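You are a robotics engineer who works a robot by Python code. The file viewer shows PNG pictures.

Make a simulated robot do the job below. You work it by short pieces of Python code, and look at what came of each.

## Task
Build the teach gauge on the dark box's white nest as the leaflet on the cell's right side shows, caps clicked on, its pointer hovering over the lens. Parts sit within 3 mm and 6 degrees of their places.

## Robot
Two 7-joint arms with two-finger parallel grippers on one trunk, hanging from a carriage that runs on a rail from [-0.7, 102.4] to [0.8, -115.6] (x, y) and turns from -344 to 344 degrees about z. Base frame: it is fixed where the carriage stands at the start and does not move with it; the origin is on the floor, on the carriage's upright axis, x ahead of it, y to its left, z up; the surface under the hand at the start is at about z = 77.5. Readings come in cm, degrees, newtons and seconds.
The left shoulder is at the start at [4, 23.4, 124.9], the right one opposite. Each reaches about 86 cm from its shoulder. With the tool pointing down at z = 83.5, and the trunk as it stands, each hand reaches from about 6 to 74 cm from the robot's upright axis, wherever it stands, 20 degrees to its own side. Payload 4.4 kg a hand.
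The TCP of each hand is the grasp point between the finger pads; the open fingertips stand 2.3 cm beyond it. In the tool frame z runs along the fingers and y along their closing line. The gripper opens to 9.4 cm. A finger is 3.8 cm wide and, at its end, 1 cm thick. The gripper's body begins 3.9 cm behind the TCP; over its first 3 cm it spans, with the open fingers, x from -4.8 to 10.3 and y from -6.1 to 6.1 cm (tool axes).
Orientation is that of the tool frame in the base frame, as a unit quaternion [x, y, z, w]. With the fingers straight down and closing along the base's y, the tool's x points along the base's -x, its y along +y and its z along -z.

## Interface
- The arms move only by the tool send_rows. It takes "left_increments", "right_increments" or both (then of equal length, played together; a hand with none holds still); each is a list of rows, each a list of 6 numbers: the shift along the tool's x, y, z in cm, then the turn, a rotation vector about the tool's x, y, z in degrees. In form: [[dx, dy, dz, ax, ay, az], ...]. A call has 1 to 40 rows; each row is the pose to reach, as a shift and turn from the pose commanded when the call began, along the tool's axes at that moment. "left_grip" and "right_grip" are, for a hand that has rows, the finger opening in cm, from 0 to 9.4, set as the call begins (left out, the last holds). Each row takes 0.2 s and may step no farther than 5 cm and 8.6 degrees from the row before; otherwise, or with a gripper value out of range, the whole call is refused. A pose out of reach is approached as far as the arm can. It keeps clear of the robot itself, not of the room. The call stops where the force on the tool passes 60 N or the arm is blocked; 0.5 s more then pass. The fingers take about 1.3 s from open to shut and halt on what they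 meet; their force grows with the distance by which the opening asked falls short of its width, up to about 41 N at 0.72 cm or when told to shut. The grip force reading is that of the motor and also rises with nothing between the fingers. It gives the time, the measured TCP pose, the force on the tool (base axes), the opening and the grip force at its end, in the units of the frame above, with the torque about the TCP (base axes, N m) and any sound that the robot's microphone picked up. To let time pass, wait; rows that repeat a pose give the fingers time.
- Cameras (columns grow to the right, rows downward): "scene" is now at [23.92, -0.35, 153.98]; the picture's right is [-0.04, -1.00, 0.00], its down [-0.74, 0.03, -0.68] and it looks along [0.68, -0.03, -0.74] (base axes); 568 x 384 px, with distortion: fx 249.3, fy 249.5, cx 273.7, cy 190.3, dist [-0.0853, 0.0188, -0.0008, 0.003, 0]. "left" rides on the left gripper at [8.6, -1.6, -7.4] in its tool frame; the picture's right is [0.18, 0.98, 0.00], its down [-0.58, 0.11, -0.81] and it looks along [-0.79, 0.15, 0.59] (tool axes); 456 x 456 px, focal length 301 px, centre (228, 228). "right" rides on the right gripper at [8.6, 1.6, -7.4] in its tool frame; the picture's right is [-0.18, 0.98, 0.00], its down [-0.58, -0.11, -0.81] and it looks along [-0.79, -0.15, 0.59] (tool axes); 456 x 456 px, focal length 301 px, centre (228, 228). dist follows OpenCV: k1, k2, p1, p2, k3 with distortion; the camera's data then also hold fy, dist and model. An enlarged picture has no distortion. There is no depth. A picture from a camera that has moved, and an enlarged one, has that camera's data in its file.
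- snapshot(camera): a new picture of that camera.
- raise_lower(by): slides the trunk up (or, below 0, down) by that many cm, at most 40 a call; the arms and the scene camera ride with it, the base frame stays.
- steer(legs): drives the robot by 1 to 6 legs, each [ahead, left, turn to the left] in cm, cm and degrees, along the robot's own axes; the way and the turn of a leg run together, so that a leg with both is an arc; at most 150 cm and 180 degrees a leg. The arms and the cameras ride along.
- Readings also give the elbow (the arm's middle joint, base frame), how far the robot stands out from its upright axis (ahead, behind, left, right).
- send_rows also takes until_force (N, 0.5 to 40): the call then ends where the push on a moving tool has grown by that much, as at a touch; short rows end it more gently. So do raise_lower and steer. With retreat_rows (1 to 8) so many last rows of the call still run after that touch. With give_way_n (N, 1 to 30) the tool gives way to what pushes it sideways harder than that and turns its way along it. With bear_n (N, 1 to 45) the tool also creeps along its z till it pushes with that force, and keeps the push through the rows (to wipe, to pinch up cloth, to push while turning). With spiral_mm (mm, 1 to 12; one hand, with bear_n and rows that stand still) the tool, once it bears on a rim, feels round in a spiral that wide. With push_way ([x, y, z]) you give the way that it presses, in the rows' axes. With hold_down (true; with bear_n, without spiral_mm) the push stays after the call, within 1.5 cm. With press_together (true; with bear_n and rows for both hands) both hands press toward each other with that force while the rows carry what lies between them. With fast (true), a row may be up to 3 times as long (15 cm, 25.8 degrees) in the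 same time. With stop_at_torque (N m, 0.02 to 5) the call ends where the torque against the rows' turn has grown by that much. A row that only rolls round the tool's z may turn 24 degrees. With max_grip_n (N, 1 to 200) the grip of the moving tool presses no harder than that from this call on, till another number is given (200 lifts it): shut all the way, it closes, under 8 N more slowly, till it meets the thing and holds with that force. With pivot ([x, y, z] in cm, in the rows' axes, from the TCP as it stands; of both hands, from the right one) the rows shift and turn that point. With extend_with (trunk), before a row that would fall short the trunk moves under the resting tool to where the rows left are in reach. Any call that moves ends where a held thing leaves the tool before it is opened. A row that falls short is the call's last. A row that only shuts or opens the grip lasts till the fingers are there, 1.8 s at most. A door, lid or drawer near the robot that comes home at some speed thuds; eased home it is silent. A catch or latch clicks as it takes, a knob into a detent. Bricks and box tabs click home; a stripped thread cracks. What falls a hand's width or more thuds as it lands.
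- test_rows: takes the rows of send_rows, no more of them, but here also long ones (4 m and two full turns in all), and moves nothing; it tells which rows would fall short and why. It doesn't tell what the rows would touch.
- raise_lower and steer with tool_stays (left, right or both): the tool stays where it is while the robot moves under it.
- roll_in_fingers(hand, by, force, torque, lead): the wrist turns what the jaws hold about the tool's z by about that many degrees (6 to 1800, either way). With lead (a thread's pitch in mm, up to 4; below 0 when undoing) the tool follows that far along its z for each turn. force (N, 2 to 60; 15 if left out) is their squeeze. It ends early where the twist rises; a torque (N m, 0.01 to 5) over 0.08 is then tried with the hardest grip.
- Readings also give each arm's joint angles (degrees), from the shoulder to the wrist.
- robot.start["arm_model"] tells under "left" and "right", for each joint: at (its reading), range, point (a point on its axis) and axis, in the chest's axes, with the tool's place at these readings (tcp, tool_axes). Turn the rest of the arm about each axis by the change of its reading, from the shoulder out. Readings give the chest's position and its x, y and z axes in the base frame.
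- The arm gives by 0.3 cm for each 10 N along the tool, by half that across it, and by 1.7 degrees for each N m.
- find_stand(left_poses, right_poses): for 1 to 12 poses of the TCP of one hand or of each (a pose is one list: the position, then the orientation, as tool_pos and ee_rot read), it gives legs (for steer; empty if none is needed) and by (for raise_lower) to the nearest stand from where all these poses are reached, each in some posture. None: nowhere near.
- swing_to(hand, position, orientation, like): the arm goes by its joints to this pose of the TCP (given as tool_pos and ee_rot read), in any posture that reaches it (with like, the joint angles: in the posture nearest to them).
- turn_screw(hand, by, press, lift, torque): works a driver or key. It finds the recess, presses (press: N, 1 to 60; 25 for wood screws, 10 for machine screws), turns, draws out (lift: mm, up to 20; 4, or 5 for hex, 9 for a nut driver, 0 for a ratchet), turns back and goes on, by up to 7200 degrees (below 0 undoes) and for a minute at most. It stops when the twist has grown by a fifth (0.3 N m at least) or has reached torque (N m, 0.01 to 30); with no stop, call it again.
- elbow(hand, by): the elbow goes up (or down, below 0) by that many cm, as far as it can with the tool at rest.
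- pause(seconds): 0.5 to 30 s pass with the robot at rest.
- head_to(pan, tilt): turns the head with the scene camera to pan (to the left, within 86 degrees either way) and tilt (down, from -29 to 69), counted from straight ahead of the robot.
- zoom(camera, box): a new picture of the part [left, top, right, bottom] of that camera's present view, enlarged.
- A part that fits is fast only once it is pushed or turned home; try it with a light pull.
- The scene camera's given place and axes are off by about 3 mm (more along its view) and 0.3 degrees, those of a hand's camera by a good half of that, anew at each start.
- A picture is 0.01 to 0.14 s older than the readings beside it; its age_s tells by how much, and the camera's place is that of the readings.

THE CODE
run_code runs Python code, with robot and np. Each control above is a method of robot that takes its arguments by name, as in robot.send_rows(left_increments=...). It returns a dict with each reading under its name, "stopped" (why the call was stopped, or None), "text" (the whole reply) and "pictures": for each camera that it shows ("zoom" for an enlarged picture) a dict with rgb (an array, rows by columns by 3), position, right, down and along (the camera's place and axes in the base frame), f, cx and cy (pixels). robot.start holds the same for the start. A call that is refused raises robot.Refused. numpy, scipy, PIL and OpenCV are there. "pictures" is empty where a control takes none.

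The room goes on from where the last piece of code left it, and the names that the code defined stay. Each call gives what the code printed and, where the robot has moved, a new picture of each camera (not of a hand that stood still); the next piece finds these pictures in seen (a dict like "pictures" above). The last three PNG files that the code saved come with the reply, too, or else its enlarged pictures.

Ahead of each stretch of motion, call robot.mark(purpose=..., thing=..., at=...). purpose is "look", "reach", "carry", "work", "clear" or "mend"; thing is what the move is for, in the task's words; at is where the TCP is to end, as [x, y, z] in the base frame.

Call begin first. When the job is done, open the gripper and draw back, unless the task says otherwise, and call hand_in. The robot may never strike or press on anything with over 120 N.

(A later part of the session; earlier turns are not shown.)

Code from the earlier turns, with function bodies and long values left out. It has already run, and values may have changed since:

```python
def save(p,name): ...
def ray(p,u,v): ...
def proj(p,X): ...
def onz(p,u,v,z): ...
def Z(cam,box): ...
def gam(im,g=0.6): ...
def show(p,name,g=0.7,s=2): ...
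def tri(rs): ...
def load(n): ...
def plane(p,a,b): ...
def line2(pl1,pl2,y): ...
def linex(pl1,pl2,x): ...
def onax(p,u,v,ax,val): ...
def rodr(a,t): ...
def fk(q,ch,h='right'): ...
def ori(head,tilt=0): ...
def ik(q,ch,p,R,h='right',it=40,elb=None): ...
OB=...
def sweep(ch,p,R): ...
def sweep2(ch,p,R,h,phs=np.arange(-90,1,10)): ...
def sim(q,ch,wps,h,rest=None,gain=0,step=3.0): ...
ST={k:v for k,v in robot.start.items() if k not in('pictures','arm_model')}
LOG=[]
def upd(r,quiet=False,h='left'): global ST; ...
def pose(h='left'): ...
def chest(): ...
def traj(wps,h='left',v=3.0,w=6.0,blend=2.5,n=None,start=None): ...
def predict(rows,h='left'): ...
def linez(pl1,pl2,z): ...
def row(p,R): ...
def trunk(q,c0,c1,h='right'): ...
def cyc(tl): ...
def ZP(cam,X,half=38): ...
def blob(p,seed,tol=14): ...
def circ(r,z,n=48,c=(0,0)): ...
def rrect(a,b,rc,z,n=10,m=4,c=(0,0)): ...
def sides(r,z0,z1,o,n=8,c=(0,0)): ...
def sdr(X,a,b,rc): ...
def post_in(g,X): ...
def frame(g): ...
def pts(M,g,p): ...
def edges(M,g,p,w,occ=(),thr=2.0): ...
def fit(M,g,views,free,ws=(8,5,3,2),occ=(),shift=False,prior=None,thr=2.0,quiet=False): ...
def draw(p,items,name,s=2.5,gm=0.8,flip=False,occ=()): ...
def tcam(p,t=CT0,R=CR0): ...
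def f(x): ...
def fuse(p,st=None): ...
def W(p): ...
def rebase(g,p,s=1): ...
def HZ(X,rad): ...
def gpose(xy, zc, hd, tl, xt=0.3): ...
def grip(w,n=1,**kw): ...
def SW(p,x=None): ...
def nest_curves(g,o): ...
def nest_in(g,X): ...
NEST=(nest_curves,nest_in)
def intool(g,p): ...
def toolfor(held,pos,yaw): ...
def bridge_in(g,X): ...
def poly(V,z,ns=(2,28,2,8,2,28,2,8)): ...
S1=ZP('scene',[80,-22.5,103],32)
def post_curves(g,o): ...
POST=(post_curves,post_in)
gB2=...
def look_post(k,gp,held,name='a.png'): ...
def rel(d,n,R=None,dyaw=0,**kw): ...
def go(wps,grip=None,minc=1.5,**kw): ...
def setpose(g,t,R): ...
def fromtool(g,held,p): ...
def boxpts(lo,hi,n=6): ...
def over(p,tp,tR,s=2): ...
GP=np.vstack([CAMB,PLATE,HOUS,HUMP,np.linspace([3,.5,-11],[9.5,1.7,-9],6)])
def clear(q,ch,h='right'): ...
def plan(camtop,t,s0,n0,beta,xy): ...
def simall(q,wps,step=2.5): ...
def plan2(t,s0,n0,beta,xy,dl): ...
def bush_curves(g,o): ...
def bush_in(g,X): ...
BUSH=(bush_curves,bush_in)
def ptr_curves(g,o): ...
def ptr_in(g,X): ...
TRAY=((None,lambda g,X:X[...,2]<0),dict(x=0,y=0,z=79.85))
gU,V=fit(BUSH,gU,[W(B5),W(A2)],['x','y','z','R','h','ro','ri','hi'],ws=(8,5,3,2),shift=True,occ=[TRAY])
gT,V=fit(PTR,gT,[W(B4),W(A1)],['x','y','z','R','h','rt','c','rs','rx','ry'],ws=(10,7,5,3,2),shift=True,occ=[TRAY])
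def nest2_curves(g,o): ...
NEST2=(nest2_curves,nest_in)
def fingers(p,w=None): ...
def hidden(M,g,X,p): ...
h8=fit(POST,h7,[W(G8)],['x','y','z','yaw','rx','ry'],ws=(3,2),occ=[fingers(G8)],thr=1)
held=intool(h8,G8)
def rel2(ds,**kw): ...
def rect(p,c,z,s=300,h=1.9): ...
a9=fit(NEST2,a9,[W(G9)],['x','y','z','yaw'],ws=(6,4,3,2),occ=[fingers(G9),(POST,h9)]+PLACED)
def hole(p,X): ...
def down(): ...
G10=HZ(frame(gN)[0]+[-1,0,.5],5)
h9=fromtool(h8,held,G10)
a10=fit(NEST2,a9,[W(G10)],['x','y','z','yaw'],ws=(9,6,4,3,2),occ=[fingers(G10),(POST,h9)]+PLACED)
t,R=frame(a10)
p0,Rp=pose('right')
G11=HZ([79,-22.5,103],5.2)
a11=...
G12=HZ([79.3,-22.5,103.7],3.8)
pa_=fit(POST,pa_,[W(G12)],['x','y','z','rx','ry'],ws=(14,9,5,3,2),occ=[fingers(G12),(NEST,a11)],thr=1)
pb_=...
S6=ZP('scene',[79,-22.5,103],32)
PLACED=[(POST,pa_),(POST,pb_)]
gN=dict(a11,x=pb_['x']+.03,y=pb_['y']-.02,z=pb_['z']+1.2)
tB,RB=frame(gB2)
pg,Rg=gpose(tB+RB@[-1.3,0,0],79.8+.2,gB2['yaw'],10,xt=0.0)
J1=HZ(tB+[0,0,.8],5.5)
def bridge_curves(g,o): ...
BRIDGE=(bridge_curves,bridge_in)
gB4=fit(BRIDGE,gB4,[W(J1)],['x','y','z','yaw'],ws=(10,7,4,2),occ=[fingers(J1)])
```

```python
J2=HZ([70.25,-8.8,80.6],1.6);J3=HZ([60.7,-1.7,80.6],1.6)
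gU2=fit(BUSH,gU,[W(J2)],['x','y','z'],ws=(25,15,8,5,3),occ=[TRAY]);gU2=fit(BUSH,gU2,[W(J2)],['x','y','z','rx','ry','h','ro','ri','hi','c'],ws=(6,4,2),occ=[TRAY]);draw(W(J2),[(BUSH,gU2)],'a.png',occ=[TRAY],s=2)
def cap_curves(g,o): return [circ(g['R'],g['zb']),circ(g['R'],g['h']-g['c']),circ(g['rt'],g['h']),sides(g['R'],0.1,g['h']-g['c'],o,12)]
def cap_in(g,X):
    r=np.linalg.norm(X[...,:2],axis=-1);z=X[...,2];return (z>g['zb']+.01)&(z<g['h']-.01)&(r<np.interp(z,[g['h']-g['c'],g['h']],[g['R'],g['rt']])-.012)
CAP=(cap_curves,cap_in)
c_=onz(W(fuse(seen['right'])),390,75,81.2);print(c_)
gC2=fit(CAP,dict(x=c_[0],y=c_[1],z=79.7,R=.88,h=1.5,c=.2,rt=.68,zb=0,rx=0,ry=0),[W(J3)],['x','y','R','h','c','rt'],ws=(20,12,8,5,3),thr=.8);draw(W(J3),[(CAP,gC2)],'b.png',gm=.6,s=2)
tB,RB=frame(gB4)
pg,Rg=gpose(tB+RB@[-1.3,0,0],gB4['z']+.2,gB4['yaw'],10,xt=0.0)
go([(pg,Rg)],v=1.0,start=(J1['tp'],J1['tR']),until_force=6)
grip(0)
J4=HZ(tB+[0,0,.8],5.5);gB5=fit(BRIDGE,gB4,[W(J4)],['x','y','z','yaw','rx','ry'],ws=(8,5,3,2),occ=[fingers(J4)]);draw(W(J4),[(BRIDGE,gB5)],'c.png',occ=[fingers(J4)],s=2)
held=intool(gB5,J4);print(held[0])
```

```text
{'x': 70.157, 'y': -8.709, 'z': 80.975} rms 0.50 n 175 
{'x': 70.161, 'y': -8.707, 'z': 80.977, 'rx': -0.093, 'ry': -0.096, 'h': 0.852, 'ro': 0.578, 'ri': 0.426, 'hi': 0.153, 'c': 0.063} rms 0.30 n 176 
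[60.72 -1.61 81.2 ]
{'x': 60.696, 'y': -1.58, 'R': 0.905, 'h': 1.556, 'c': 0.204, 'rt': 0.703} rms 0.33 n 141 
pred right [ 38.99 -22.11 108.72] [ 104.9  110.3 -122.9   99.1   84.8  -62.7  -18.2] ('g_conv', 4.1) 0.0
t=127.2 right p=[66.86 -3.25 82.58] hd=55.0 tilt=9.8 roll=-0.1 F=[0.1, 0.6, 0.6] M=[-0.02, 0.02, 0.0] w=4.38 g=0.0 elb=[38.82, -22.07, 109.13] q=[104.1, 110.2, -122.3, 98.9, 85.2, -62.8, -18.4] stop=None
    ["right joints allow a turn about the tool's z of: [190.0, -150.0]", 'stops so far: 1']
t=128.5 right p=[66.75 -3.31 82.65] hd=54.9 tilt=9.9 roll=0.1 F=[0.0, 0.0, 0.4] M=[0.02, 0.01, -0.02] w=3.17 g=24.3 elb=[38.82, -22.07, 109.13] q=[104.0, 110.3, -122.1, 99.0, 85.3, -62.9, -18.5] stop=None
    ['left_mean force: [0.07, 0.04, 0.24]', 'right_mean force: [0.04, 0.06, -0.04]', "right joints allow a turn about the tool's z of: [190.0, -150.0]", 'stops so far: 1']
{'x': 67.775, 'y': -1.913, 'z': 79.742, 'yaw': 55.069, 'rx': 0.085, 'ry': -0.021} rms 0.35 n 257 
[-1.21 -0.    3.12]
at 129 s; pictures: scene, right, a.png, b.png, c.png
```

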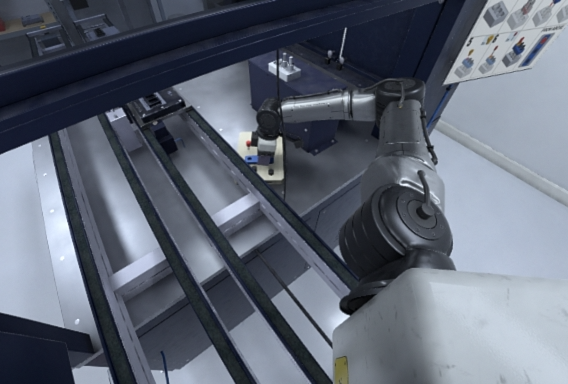

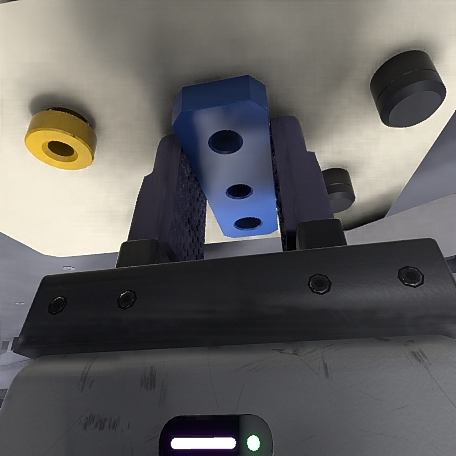

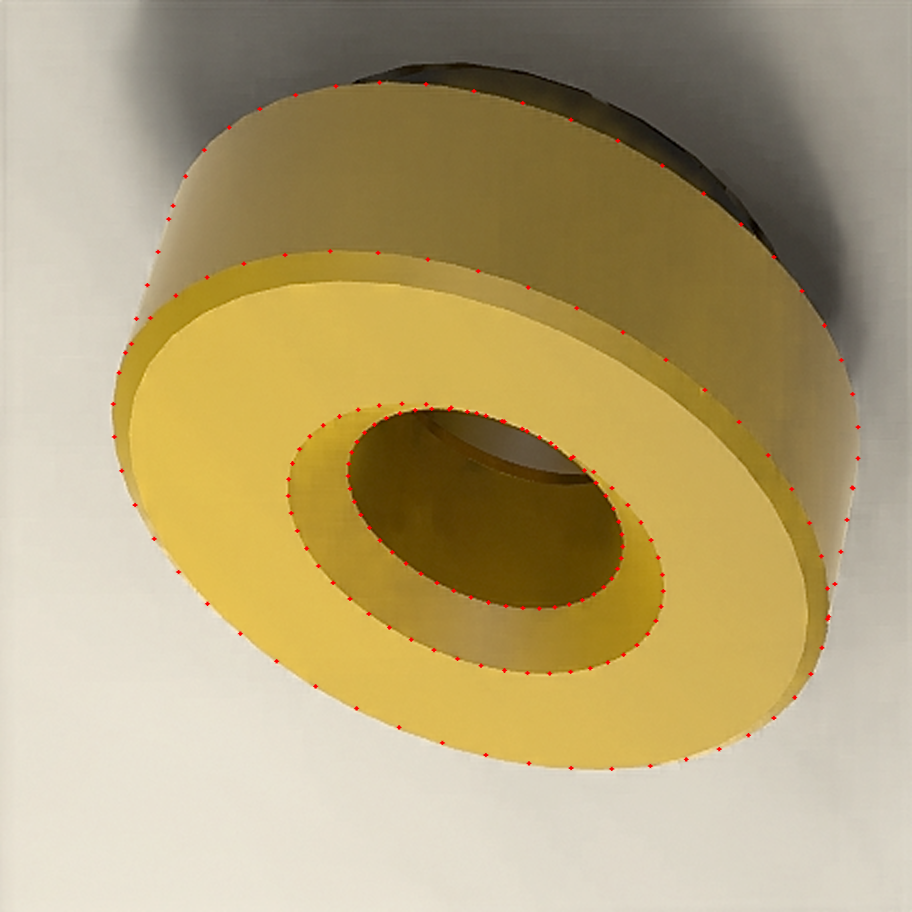

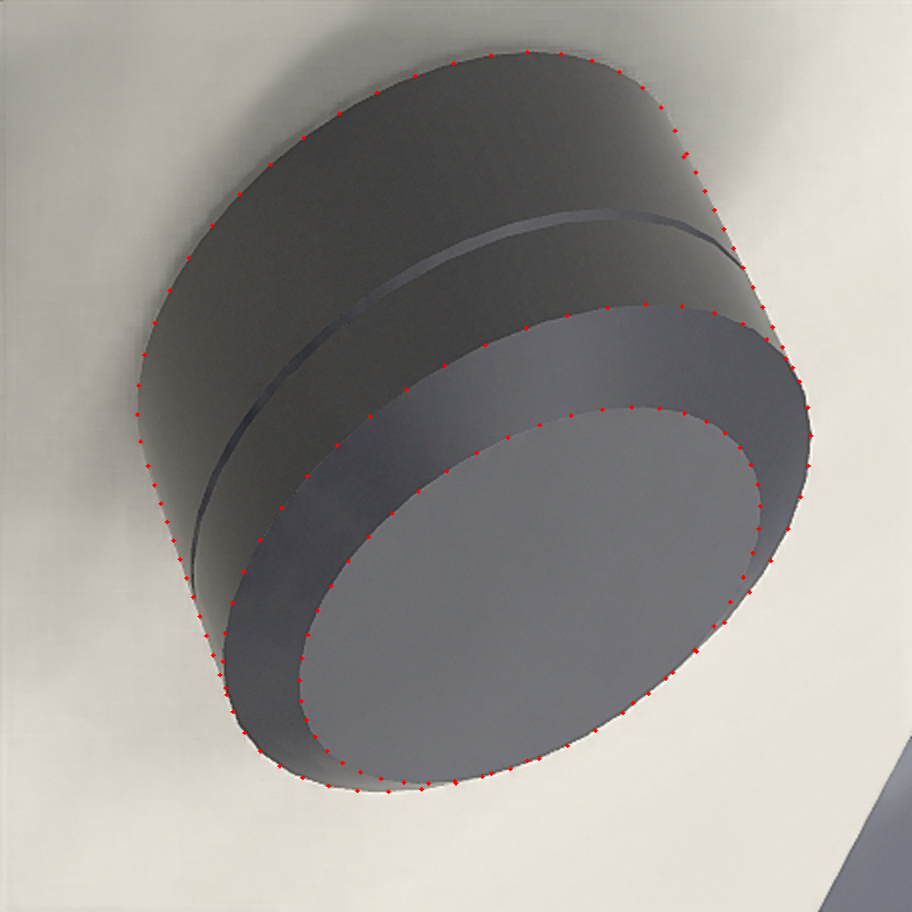

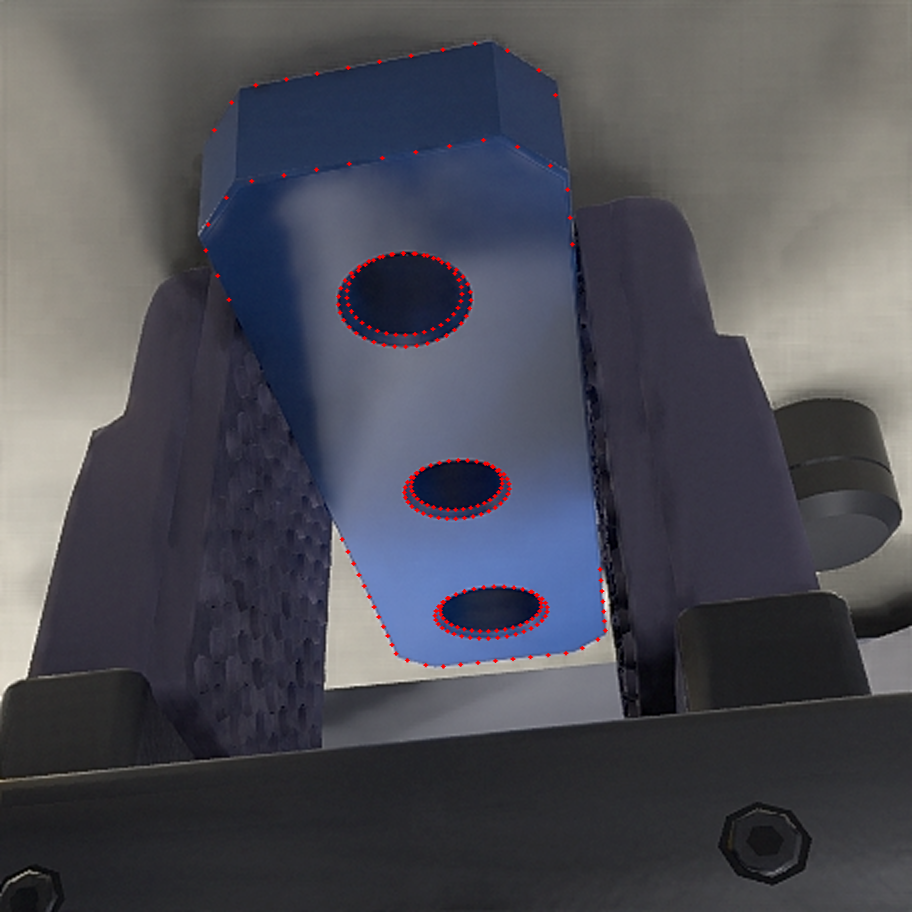

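```python
J5=HZ([65.2,1.9,80.6],1.6);gC=dict(gC2,R=.9,h=1.55,c=.2,rt=.7)
gC1=fit(CAP,dict(gC,x=65.2,y=1.9,z=79.74),[W(J5)],['x','y'],ws=(25,15,8,5,3),thr=.8,occ=[fingers(J5)])
J6=fuse(seen['right'])
mid=(frame(pa_)[0]+frame(pb_)[0])/2;yawP=np.degrees(np.arctan2(pb_['y']-pa_['y'],pb_['x']-pa_['x']));print(mid,yawP)
pt,Rt=toolfor(held,mid+[1.625,0,5.6+1.0],yawP);print(pt)
robot.mark(purpose='carry',thing='blue bridge onto the two posts',at=list(pt-[0,0,3.2]))
p0,Rp=J4['tp'],J4['tR']
go([(p0+[0,-.3,5],Rp),([70,-7,99],ori(35,10)),([74,-12,109.5],ori(12,10)),(pt+[-.5,1.5,1.2],Rt),(pt,Rt)],v=2.1,blend=1.5,start=(p0,Rp),minc=2)
def look_bridge(name='a.png'):
    G=HZ([78.5,-22.4,104.5],5.2);gh=fit(BRIDGE,fromtool(gB5,held,G),[W(G)],['x','y','z','yaw'],ws=(3,2),occ=[fingers(G)])
    Gp=HZ([77.7,-22.4,102.8],2.6);oc=[fingers(G),(BRIDGE,gh),(NEST,gN)]
    pa=fit(POST,dict(pa_,rx=0,ry=0),[W(Gp)],['x','y','z'],ws=(20,14,9,5,3,2),occ=oc,thr=1)
    pb=dict(pa,x=pa['x']+pb_['x']-pa_['x'],y=pa['y']+pb_['y']-pa_['y'])
    t,R=frame(gh);print('hole3-pin3',t+R@[-3.25,0,0]-frame(pa)[0]-[0,0,5.6],'hole2-pin2',t-frame(pb)[0]-[0,0,5.6],gh['rx'],gh['ry'])
    draw(W(G),[(BRIDGE,gh),(POST,pa),(POST,pb)],name,occ=oc);draw(W(Gp),[(POST,pa),(POST,pb)],'b.png',occ=oc,s=2);return G,gh,pa,pb
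G13,gh,pa,pb=look_bridge()
```

```text
{'x': 65.154, 'y': 2.051} rms 0.58 n 73 
[ 79.34 -22.41 100.21] -0.0919314734067292
[ 79.24 -22.4  109.68]
pred right [ 46.34 -16.59 114.19] [  99.5   95.1  -67.1   48.1   67.5 -103.1   -5. ] ('g_conv', 4.2) 0.0
t=134.2 right p=[ 79.24 -22.28 109.52] hd=-0.2 tilt=9.9 roll=0.1 F=[0.5, -0.4, -1.7] M=[-0.01, 0.01, 0.0] w=3.17 g=24.2 elb=[46.43, -16.61, 113.78] q=[103.9, 95.1, -70.7, 48.0, 66.7, -103.3, -5.2] stop=None
    ["right joints allow a turn about the tool's z of: [170.0, -160.0]", 'stops so far: 1']
{'x': 80.902, 'y': -22.27, 'z': 106.613, 'yaw': -0.156} rms 0.34 n 240 
{'x': 77.656, 'y': -22.425, 'z': 100.061} rms 0.36 n 121 
hole3-pin3 [-0.    0.16  0.94] hole2-pin2 [0.05 0.16 0.95] 0.1072296316288644 -0.1376949704046216
at 134 s; pictures: scene, right, a.png, b.png
```

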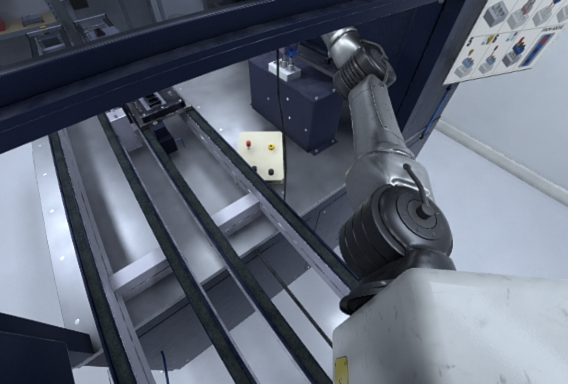

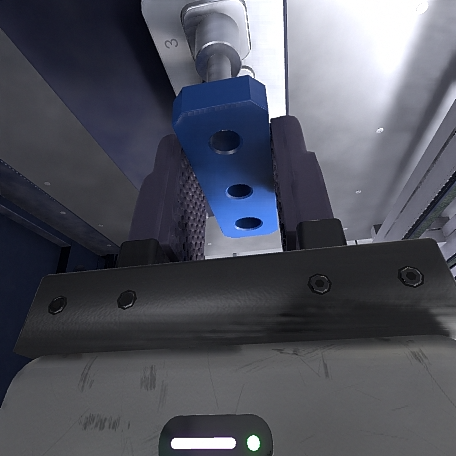

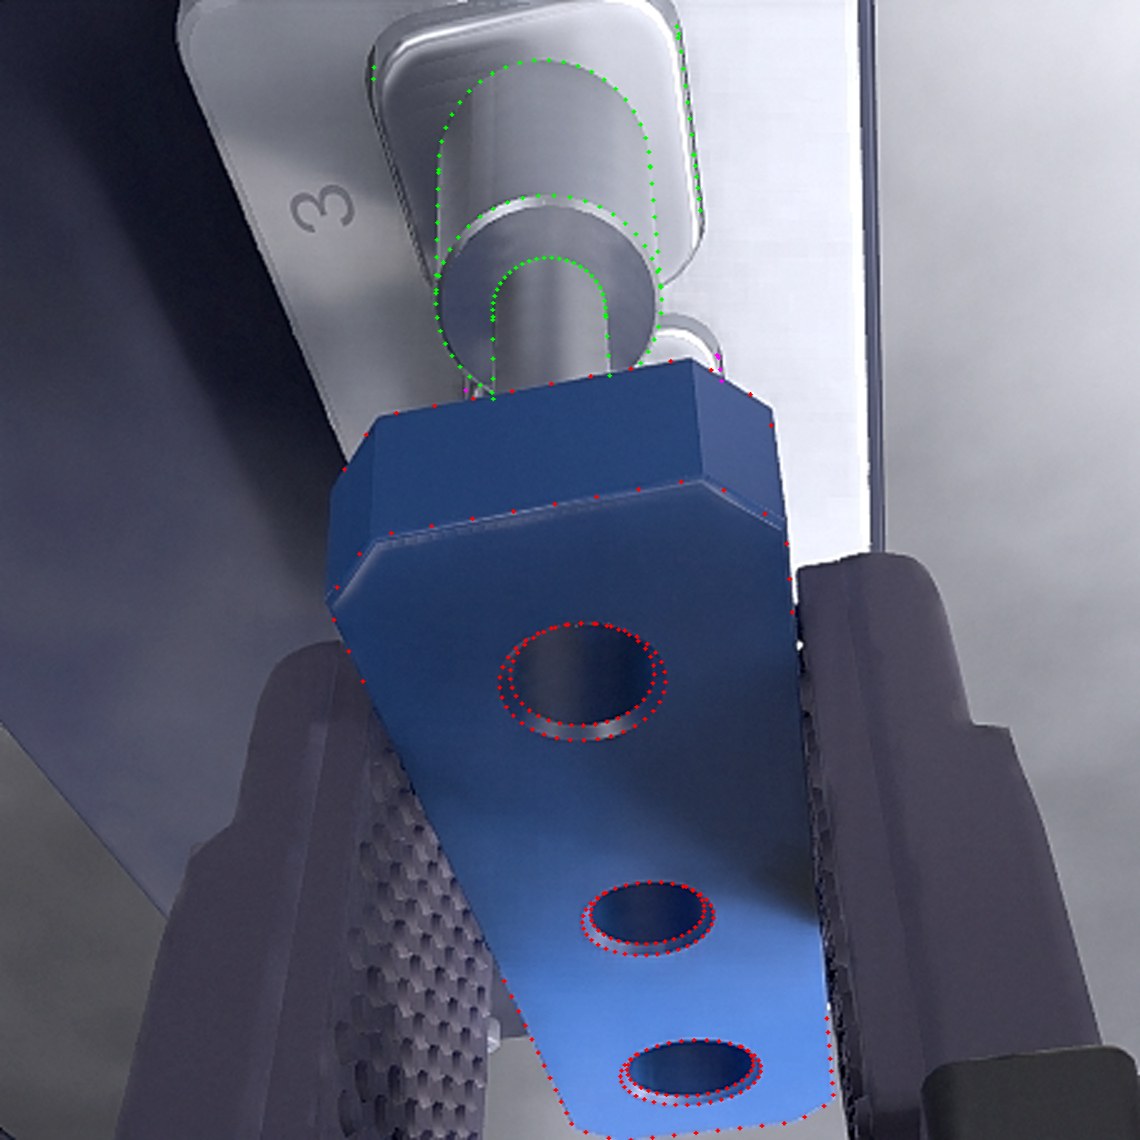

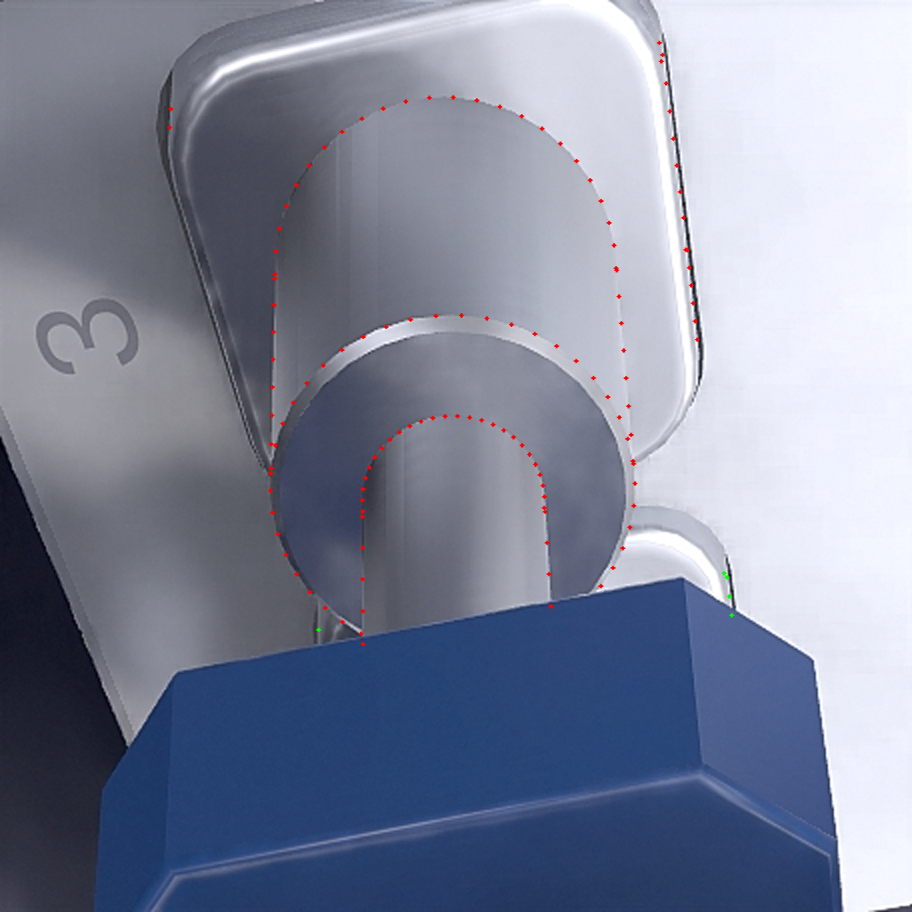

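```python
import inspect
G13,gh,pa,pb=look_bridge()
print(pose('right'))
```

```text
{'x': 80.901, 'y': -22.271, 'z': 106.614, 'yaw': -0.152} rms 0.34 n 240 
{'x': 77.656, 'y': -22.425, 'z': 100.061} rms 0.36 n 121 
hole3-pin3 [-0.    0.16  0.94] hole2-pin2 [0.05 0.16 0.95] 0.1072296316288644 -0.1376949704046216
(array([ 79.24, -22.28, 109.52]), array([[-0.99,  0.  ,  0.17],
       [ 0.  ,  1.  ,  0.  ],
       [-0.17,  0.  , -0.99]]))
at 134 s; pictures: a.png, b.png
```

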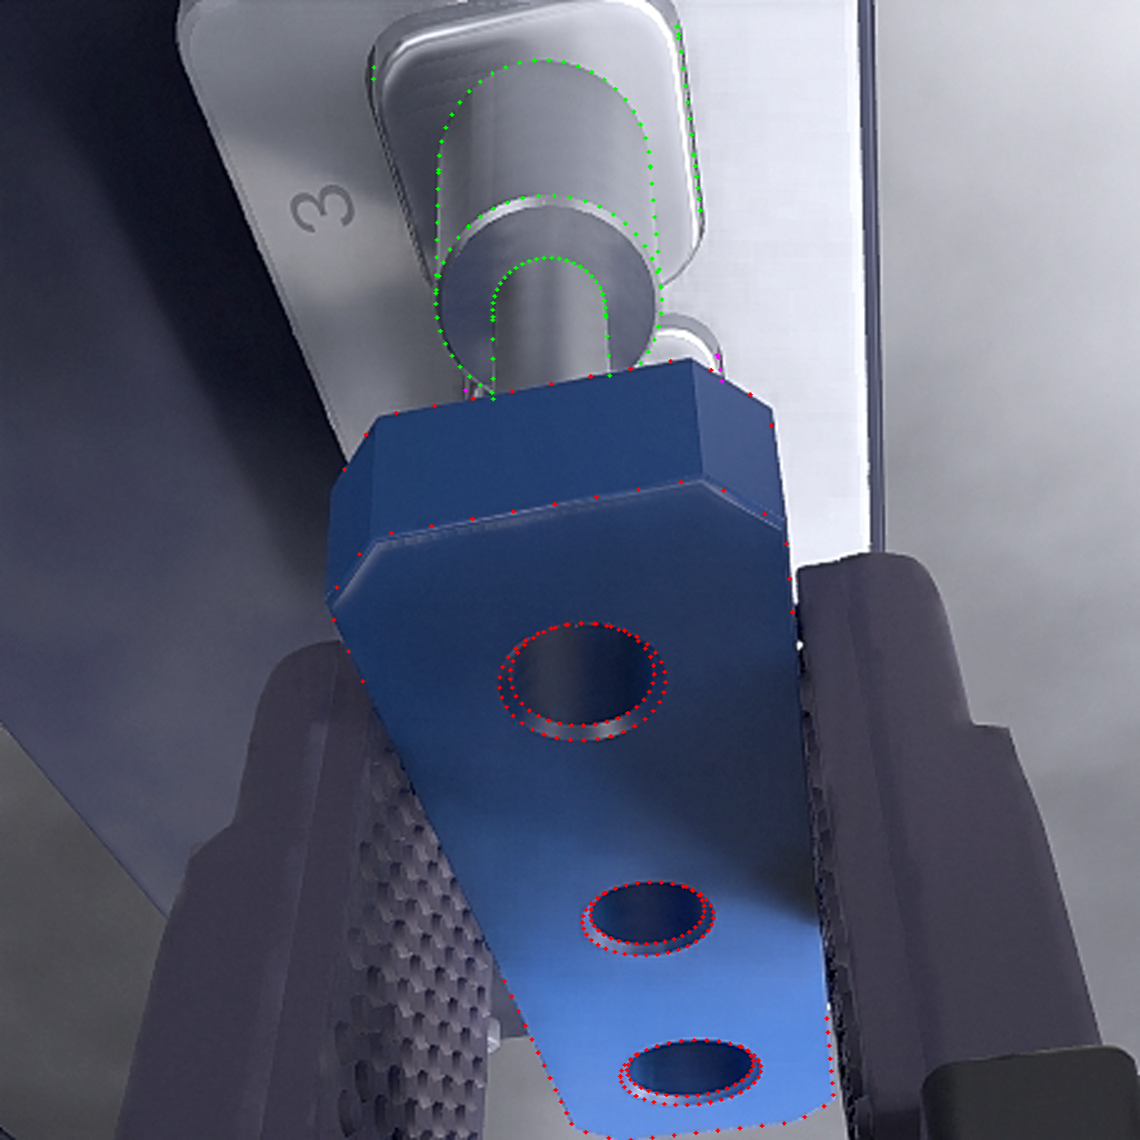

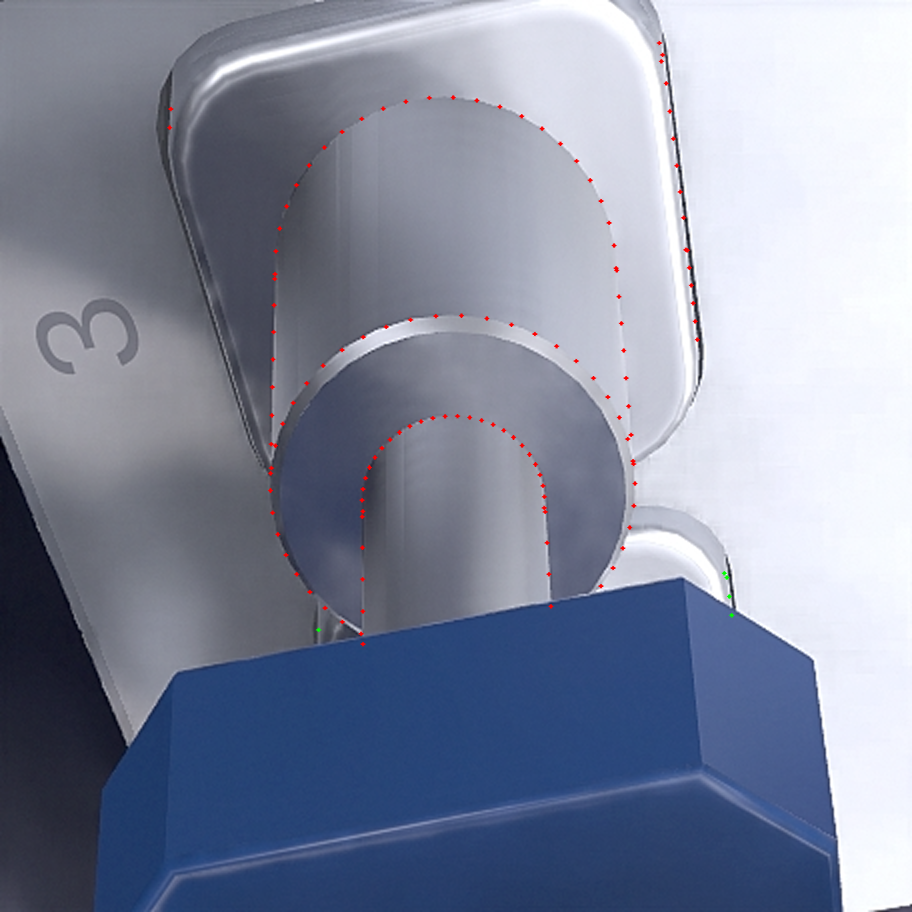

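```python
robot.mark(purpose='carry',thing='blue bridge',at=[79.22,-22.44,106.3])
r=rel([-.025,-.16,-3.35],14,until_force=5)
G14,gh,pa,pb=look_bridge()
```

```text
t=137.2 right p=[ 79.02 -22.31 106.35] hd=-0.2 tilt=9.9 roll=0.0 F=[0.3, 0.7, 2.1] M=[0.0, 0.08, -0.02] w=3.17 g=25.0 elb=[45.16, -17.57, 113.44] q=[101.2, 97.7, -76.7, 50.4, 73.4, -97.8, -3.3] stop=None
    ["right joints allow a turn about the tool's z of: [170.0, -160.0]", 'stops so far: 1']
{'x': 80.795, 'y': -22.418, 'z': 103.504, 'yaw': -0.215} rms 0.49 n 215 
{'x': 77.558, 'y': -22.426, 'z': 100.129} rms 0.38 n 133 
hole3-pin3 [-0.01  0.02 -2.23] hole2-pin2 [ 0.04  0.01 -2.22] 0.024221284298844223 -0.14332042059845648
at 137 s; pictures: scene, right, a.png, b.png
```

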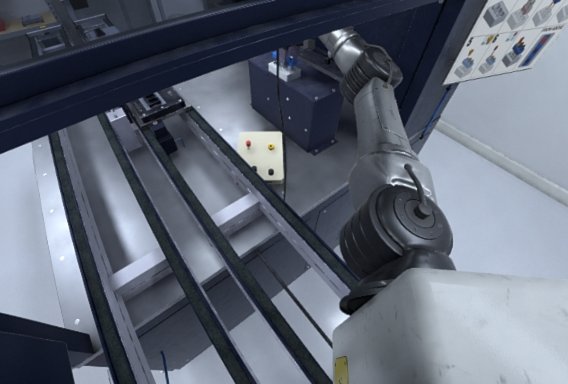

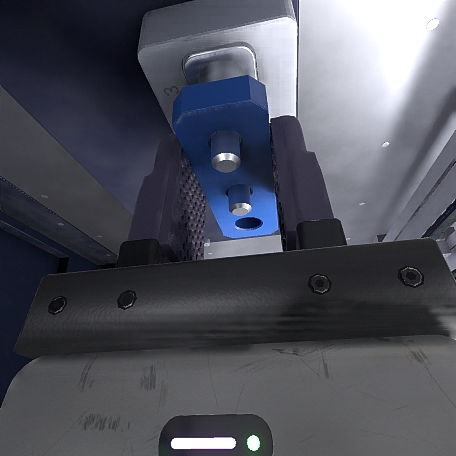

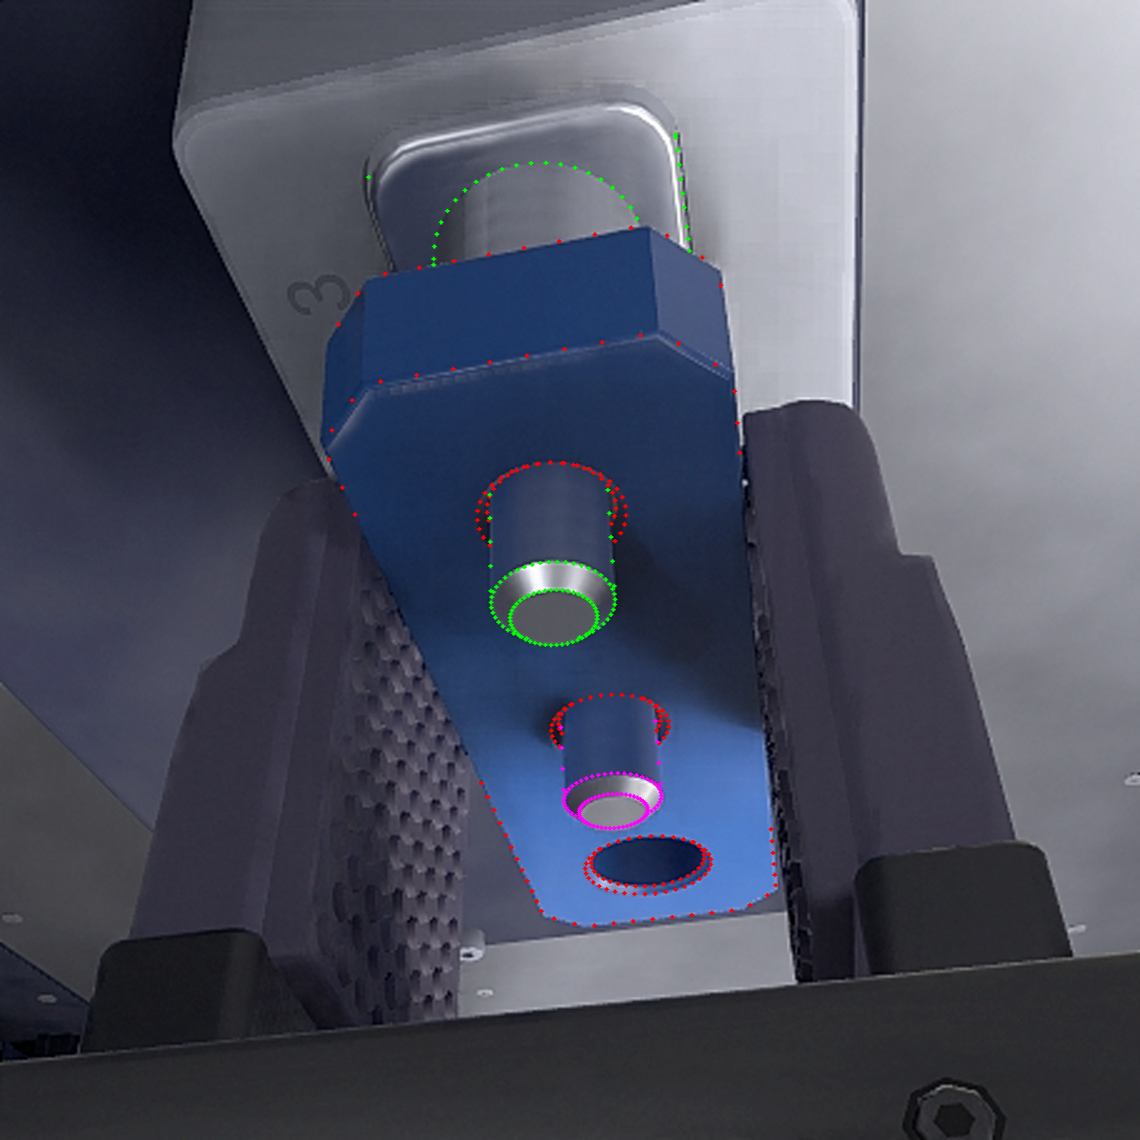

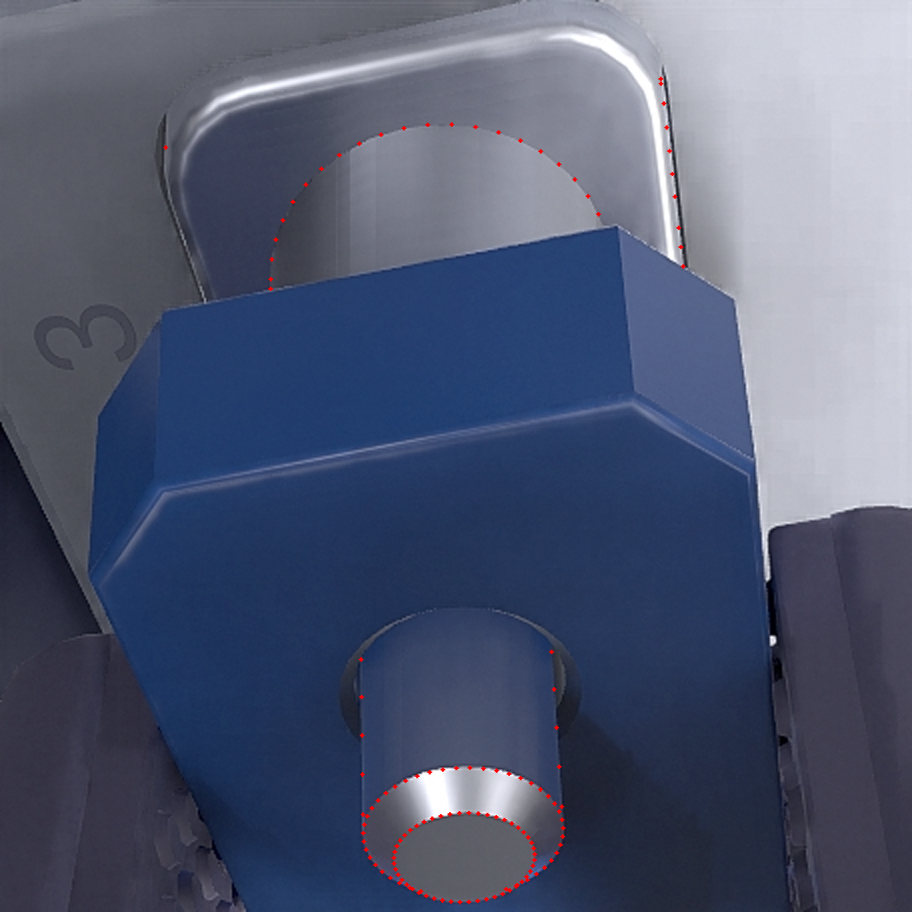

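```python
print(OB);print(GP.min(0),GP.max(0),len(GP))
print(gC,gC1,gC2,gU,gU2,gT,sep='\n')
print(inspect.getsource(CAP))
S1=ZP('scene',[67,-3,80.5],32);show(S1,'a.png',0.8,2)
p=robot.snapshot(camera='scene')['pictures']['scene']
L1=Z('scene',[440,0,568,86]);show(L1,'b.png',1.0,2)
for l in LOG[-14:]: print(l['clock'],l['right_tool_pos'] if 'right_tool_pos' in l else [k for k in l if 'right' in k],l['right_joint angles'])
```

```text
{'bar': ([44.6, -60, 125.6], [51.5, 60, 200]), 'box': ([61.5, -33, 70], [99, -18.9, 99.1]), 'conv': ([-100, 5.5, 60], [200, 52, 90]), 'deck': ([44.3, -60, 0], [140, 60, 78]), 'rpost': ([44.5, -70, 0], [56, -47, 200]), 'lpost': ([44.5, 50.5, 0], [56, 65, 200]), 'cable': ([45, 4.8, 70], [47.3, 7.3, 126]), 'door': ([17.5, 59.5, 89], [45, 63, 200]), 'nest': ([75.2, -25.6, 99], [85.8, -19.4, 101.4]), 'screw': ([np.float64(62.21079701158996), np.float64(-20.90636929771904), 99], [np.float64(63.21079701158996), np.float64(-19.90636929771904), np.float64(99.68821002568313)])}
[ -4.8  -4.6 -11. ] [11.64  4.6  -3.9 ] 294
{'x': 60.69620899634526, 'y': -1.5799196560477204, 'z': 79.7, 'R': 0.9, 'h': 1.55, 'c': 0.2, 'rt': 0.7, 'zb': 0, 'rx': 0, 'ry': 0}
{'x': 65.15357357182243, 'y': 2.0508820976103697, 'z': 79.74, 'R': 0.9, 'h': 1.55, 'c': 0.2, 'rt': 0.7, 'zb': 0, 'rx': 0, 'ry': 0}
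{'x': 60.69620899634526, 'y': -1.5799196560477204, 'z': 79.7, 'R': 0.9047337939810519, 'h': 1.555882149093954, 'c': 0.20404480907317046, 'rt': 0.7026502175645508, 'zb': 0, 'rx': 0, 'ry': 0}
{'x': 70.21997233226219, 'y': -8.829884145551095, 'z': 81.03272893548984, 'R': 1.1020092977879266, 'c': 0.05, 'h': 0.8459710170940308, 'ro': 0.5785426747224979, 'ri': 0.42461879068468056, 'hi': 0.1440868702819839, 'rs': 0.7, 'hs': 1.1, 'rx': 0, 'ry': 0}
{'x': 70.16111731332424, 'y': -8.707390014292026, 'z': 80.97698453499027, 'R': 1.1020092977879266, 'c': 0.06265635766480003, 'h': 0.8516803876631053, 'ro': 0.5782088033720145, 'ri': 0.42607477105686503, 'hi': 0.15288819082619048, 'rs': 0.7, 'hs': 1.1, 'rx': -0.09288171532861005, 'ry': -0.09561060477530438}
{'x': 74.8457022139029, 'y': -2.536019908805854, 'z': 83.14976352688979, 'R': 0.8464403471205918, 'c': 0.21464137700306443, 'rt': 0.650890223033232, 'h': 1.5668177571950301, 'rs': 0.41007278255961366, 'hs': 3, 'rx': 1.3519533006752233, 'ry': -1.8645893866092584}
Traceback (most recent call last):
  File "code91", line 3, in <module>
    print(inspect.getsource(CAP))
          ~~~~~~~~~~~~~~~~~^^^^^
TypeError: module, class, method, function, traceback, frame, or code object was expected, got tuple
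at 137 s; pictures: none, as the robot has not moved
```

```python
S1=ZP('scene',[67,-3,80.5],32);show(S1,'a.png',0.8,2)
L1=Z('scene',[440,0,568,86]);show(L1,'b.png',1.0,2)
for l in LOG[-14:]: print(l['clock'],l['right_tool_pos'] if 'right_tool_pos' in l else [k for k in l if 'right' in k],l['right_joint angles'])
```

```text
93.7 [76.78, -22.43, 106.11] [78.3, 107.4, -68.6, 64.3, 86.3, -86.4, 9.3]
95.5 [77.03, -22.46, 105.38] [78.3, 107.3, -69.9, 64.0, 86.8, -85.2, 9.8]
96.9 [77.13, -22.51, 105.34] [78.1, 107.1, -69.7, 63.6, 86.7, -85.3, 9.6]
98.3 [77.1, -22.47, 105.55] [78.0, 106.9, -69.5, 63.4, 86.7, -85.3, 9.5]
99.8 [77.1, -22.45, 105.51] [78.0, 107.0, -69.6, 63.5, 86.8, -85.2, 9.6]
117.6 [77.26, -22.45, 104.35] [75.6, 107.4, -70.8, 63.7, 89.1, -82.3, 10.1]
118.9 [77.25, -22.45, 104.37] [75.6, 107.3, -70.7, 63.6, 89.1, -82.3, 10.1]
120.3 [76.09, -22.45, 109.65] [73.9, 108.0, -60.4, 64.3, 86.0, -90.4, 10.0]
121.6 [76.14, -22.44, 109.68] [103.3, 104.2, -72.7, 64.0, 70.8, -100.7, 7.8]
125.6 [66.63, -3.74, 84.83] [104.7, 112.3, -118.1, 100.5, 85.1, -67.6, -19.6]
127.2 [66.86, -3.25, 82.58] [104.1, 110.2, -122.3, 98.9, 85.2, -62.8, -18.4]
128.5 [66.75, -3.31, 82.65] [104.0, 110.3, -122.1, 99.0, 85.3, -62.9, -18.5]
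134.2 [79.24, -22.28, 109.52] [103.9, 95.1, -70.7, 48.0, 66.7, -103.3, -5.2]
137.2 [79.02, -22.31, 106.35] [101.2, 97.7, -76.7, 50.4, 73.4, -97.8, -3.3]
at 137 s; pictures: a.png, b.png
```

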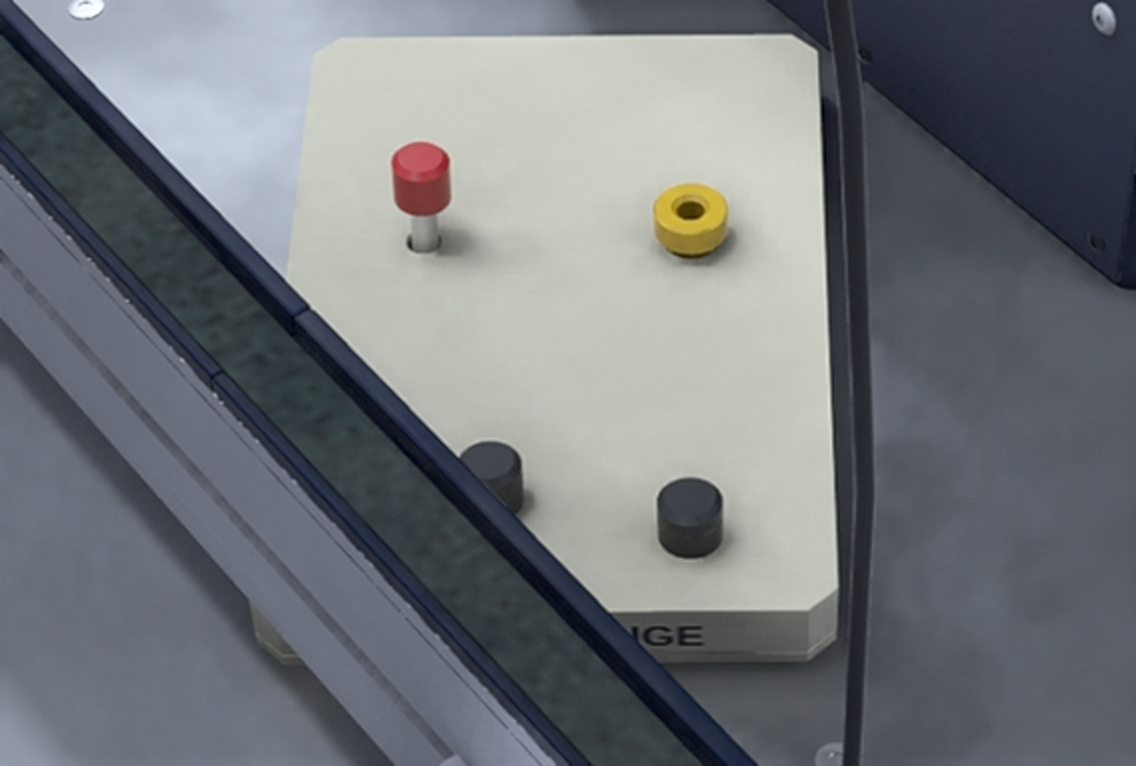

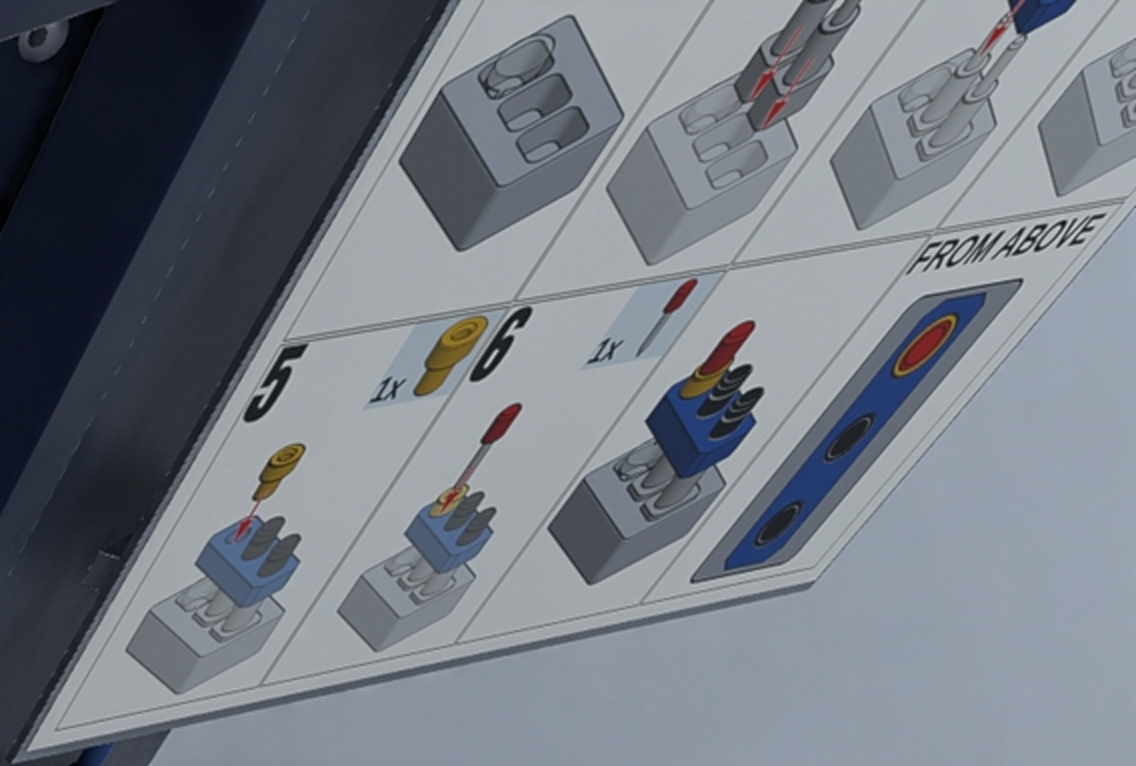

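```python
PLACED_B=dict(gh); pa_=dict(pa); pb_=dict(pb)
print(PLACED)
q0=np.array(ST['right_joint angles']);p0,R0=pose('right')
for hd,tl in [(20,12),(30,12),(30,15),(40,15)]:
    print(hd,tl)
    pg,Rg=gpose([60.7,-1.58],80.0,hd,tl,0.3)
    pp,Rp=gpose([80.85,-22.42],104.95,0,tl,0.3)
    simall(q0,[('up',p0+[-0.3,0,3.8],R0),('out',[71,-8,107],ori(5,tl)),('pre',pg+[0,0,3],Rg),('g',pg,Rg),('up',pg+[0,0,4],Rg),('out',[71,-8,107.5],ori(5,tl)),('over',pp+[0,0,3],Rp),('pl',pp,Rp)])
```

```text
[((<function post_curves at 0x7f135fbfc040>, <function post_in at 0x7f1354ccc400>), {'x': 77.7354292355163, 'y': -22.40261754757492, 'z': 100.2066017162649, 'yaw': np.float64(0.289756033747679), 'a': 1.402, 'cb': 0.0, 'rc': 0.61, 'h1': 1.4, 'r2': 1.0, 'h2': 3.4, 'r3': 0.5, 'h3': 5.45, 'r4': 0.35, 'h4': 5.6, 'rx': 0.05605680941273983, 'ry': -0.14742041833737846, 'zb': 0.058}), ((<function post_curves at 0x7f135fbfc040>, <function post_in at 0x7f1354ccc400>), {'x': 80.93523035166523, 'y': -22.407751654941134, 'z': 100.20529424984919, 'yaw': np.float64(0.289756033747679), 'a': 1.402, 'cb': 0.0, 'rc': 0.61, 'h1': 1.4, 'r2': 1.0, 'h2': 3.4, 'r3': 0.5, 'h3': 5.45, 'r4': 0.35, 'h4': 5.6, 'rx': 0.03520888735493145, 'ry': -0.15729613041537197, 'zb': 0.058})]
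20 12
   up {'bar': 5.0} 0.0 [ 46. -17. 114.] [ 103.   96.  -69.   50.   67. -104.   -4.] -104
   out {'bar': 5.1} 0.0 [ 40. -22. 111.] [ 103.  108.  -82.   94.   82. -100.   25.] -104
   pre {'bar': 5.9, 'g_conv': 2.2} 0.0 [ 34. -25. 109.] [  99.  118. -115.  118.   72.  -67.   31.] -97
   g {'bar': 12.0, 'g_conv': 2.2} 0.0 [ 35. -24. 109.] [  99.  117. -121.  116.   69.  -62.   32.] -64
   up {'bar': 12.2, 'g_conv': 2.2} 0.0 [ 34. -25. 109.] [  99.  119. -113.  119.   72.  -68.   31.] -68
   out {'bar': 4.8} 0.0 [ 40. -22. 112.] [ 102.  108.  -81.   94.   82. -100.   25.] -100
   over {'bar': 4.4} 0.0 [ 48. -15. 115.] [ 103.   92.  -66.   43.   63. -102.   -8.] -102
   pl {'bar': 4.6} 0.0 [ 47. -16. 114.] [100.  95. -72.  46.  71. -97.  -6.] -99
30 12
   up {'bar': 5.0} 0.0 [ 46. -17. 114.] [ 103.   96.  -69.   50.   67. -104.   -4.] -104
   out {'bar': 5.1} 0.0 [ 40. -22. 111.] [ 103.  108.  -82.   94.   82. -100.   25.] -104
   pre {'bar': 5.9, 'g_conv': 2.3} 0.0 [ 34. -25. 109.] [  99.  119. -115.  118.   74.  -66.   19.] -97
   g {'bar': 12.2, 'g_conv': 2.3} 0.0 [ 35. -24. 109.] [ 100.  117. -120.  116.   72.  -61.   20.] -64
   up {'bar': 12.4, 'g_conv': 2.3} 0.0 [ 34. -25. 109.] [  99.  119. -113.  118.   75.  -68.   19.] -68
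   out {'bar': 4.8} 0.0 [ 40. -22. 112.] [ 102.  108.  -81.   94.   82. -100.   25.] -100
   over {'bar': 4.4} 0.0 [ 48. -15. 115.] [ 103.   92.  -66.   43.   63. -102.   -8.] -102
   pl {'bar': 4.6} 0.0 [ 47. -16. 114.] [100.  95. -72.  46.  71. -97.  -6.] -99
30 15
   up {'bar': 5.0} 0.0 [ 46. -17. 114.] [ 103.   96.  -69.   50.   67. -104.   -4.] -104
   out {'bar': 5.0} 0.0 [ 39. -22. 111.] [103. 109. -82.  96.  81. -97.  26.] -103
   pre {'bar': 5.8, 'g_conv': 2.5} 0.0 [ 33. -25. 109.] [ 100.  120. -116.  119.   72.  -64.   19.] -94
   g {'bar': 13.3, 'g_conv': 2.4} 0.0 [ 34. -25. 108.] [ 101.  119. -121.  117.   70.  -59.   20.] -61
   up {'bar': 13.5, 'g_conv': 2.4} 0.0 [ 33. -25. 109.] [ 100.  121. -114.  119.   73.  -65.   19.] -65
   out {'bar': 4.6} 0.0 [ 40. -22. 111.] [103. 109. -81.  96.  81. -98.  26.] -98
   over {'bar': 4.7} 0.0 [ 47. -16. 114.] [103.  94. -68.  48.  66. -99.  -6.] -99
   pl {'bar': 5.0} 0.0 [ 46. -17. 114.] [100.  97. -74.  50.  72. -94.  -4.] -97
40 15
   up {'bar': 5.0} 0.0 [ 46. -17. 114.] [ 103.   96.  -69.   50.   67. -104.   -4.] -104
   out {'bar': 5.0} 0.0 [ 39. -22. 111.] [103. 109. -82.  96.  81. -97.  26.] -103
   pre {'bar': 5.8, 'g_conv': 2.7} 0.0 [ 33. -25. 109.] [ 101.  121. -116.  117.   76.  -63.    6.] -94
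   g {'bar': 13.5, 'g_conv': 2.7} 0.0 [ 34. -25. 108.] [ 101.  119. -121.  115.   74.  -59.    7.] -61
   up {'bar': 13.6, 'g_conv': 2.7} 0.0 [ 33. -25. 109.] [ 101.  121. -114.  118.   77.  -65.    6.] -65
   out {'bar': 4.6} 0.0 [ 40. -22. 111.] [103. 109. -81.  96.  81. -98.  26.] -98
   over {'bar': 4.7} 0.0 [ 47. -16. 114.] [103.  94. -68.  48.  66. -99.  -6.] -99
   pl {'bar': 5.0} 0.0 [ 46. -17. 114.] [100.  97. -74.  50.  72. -94.  -4.] -97
at 137 s; pictures: none, as the robot has not moved
```

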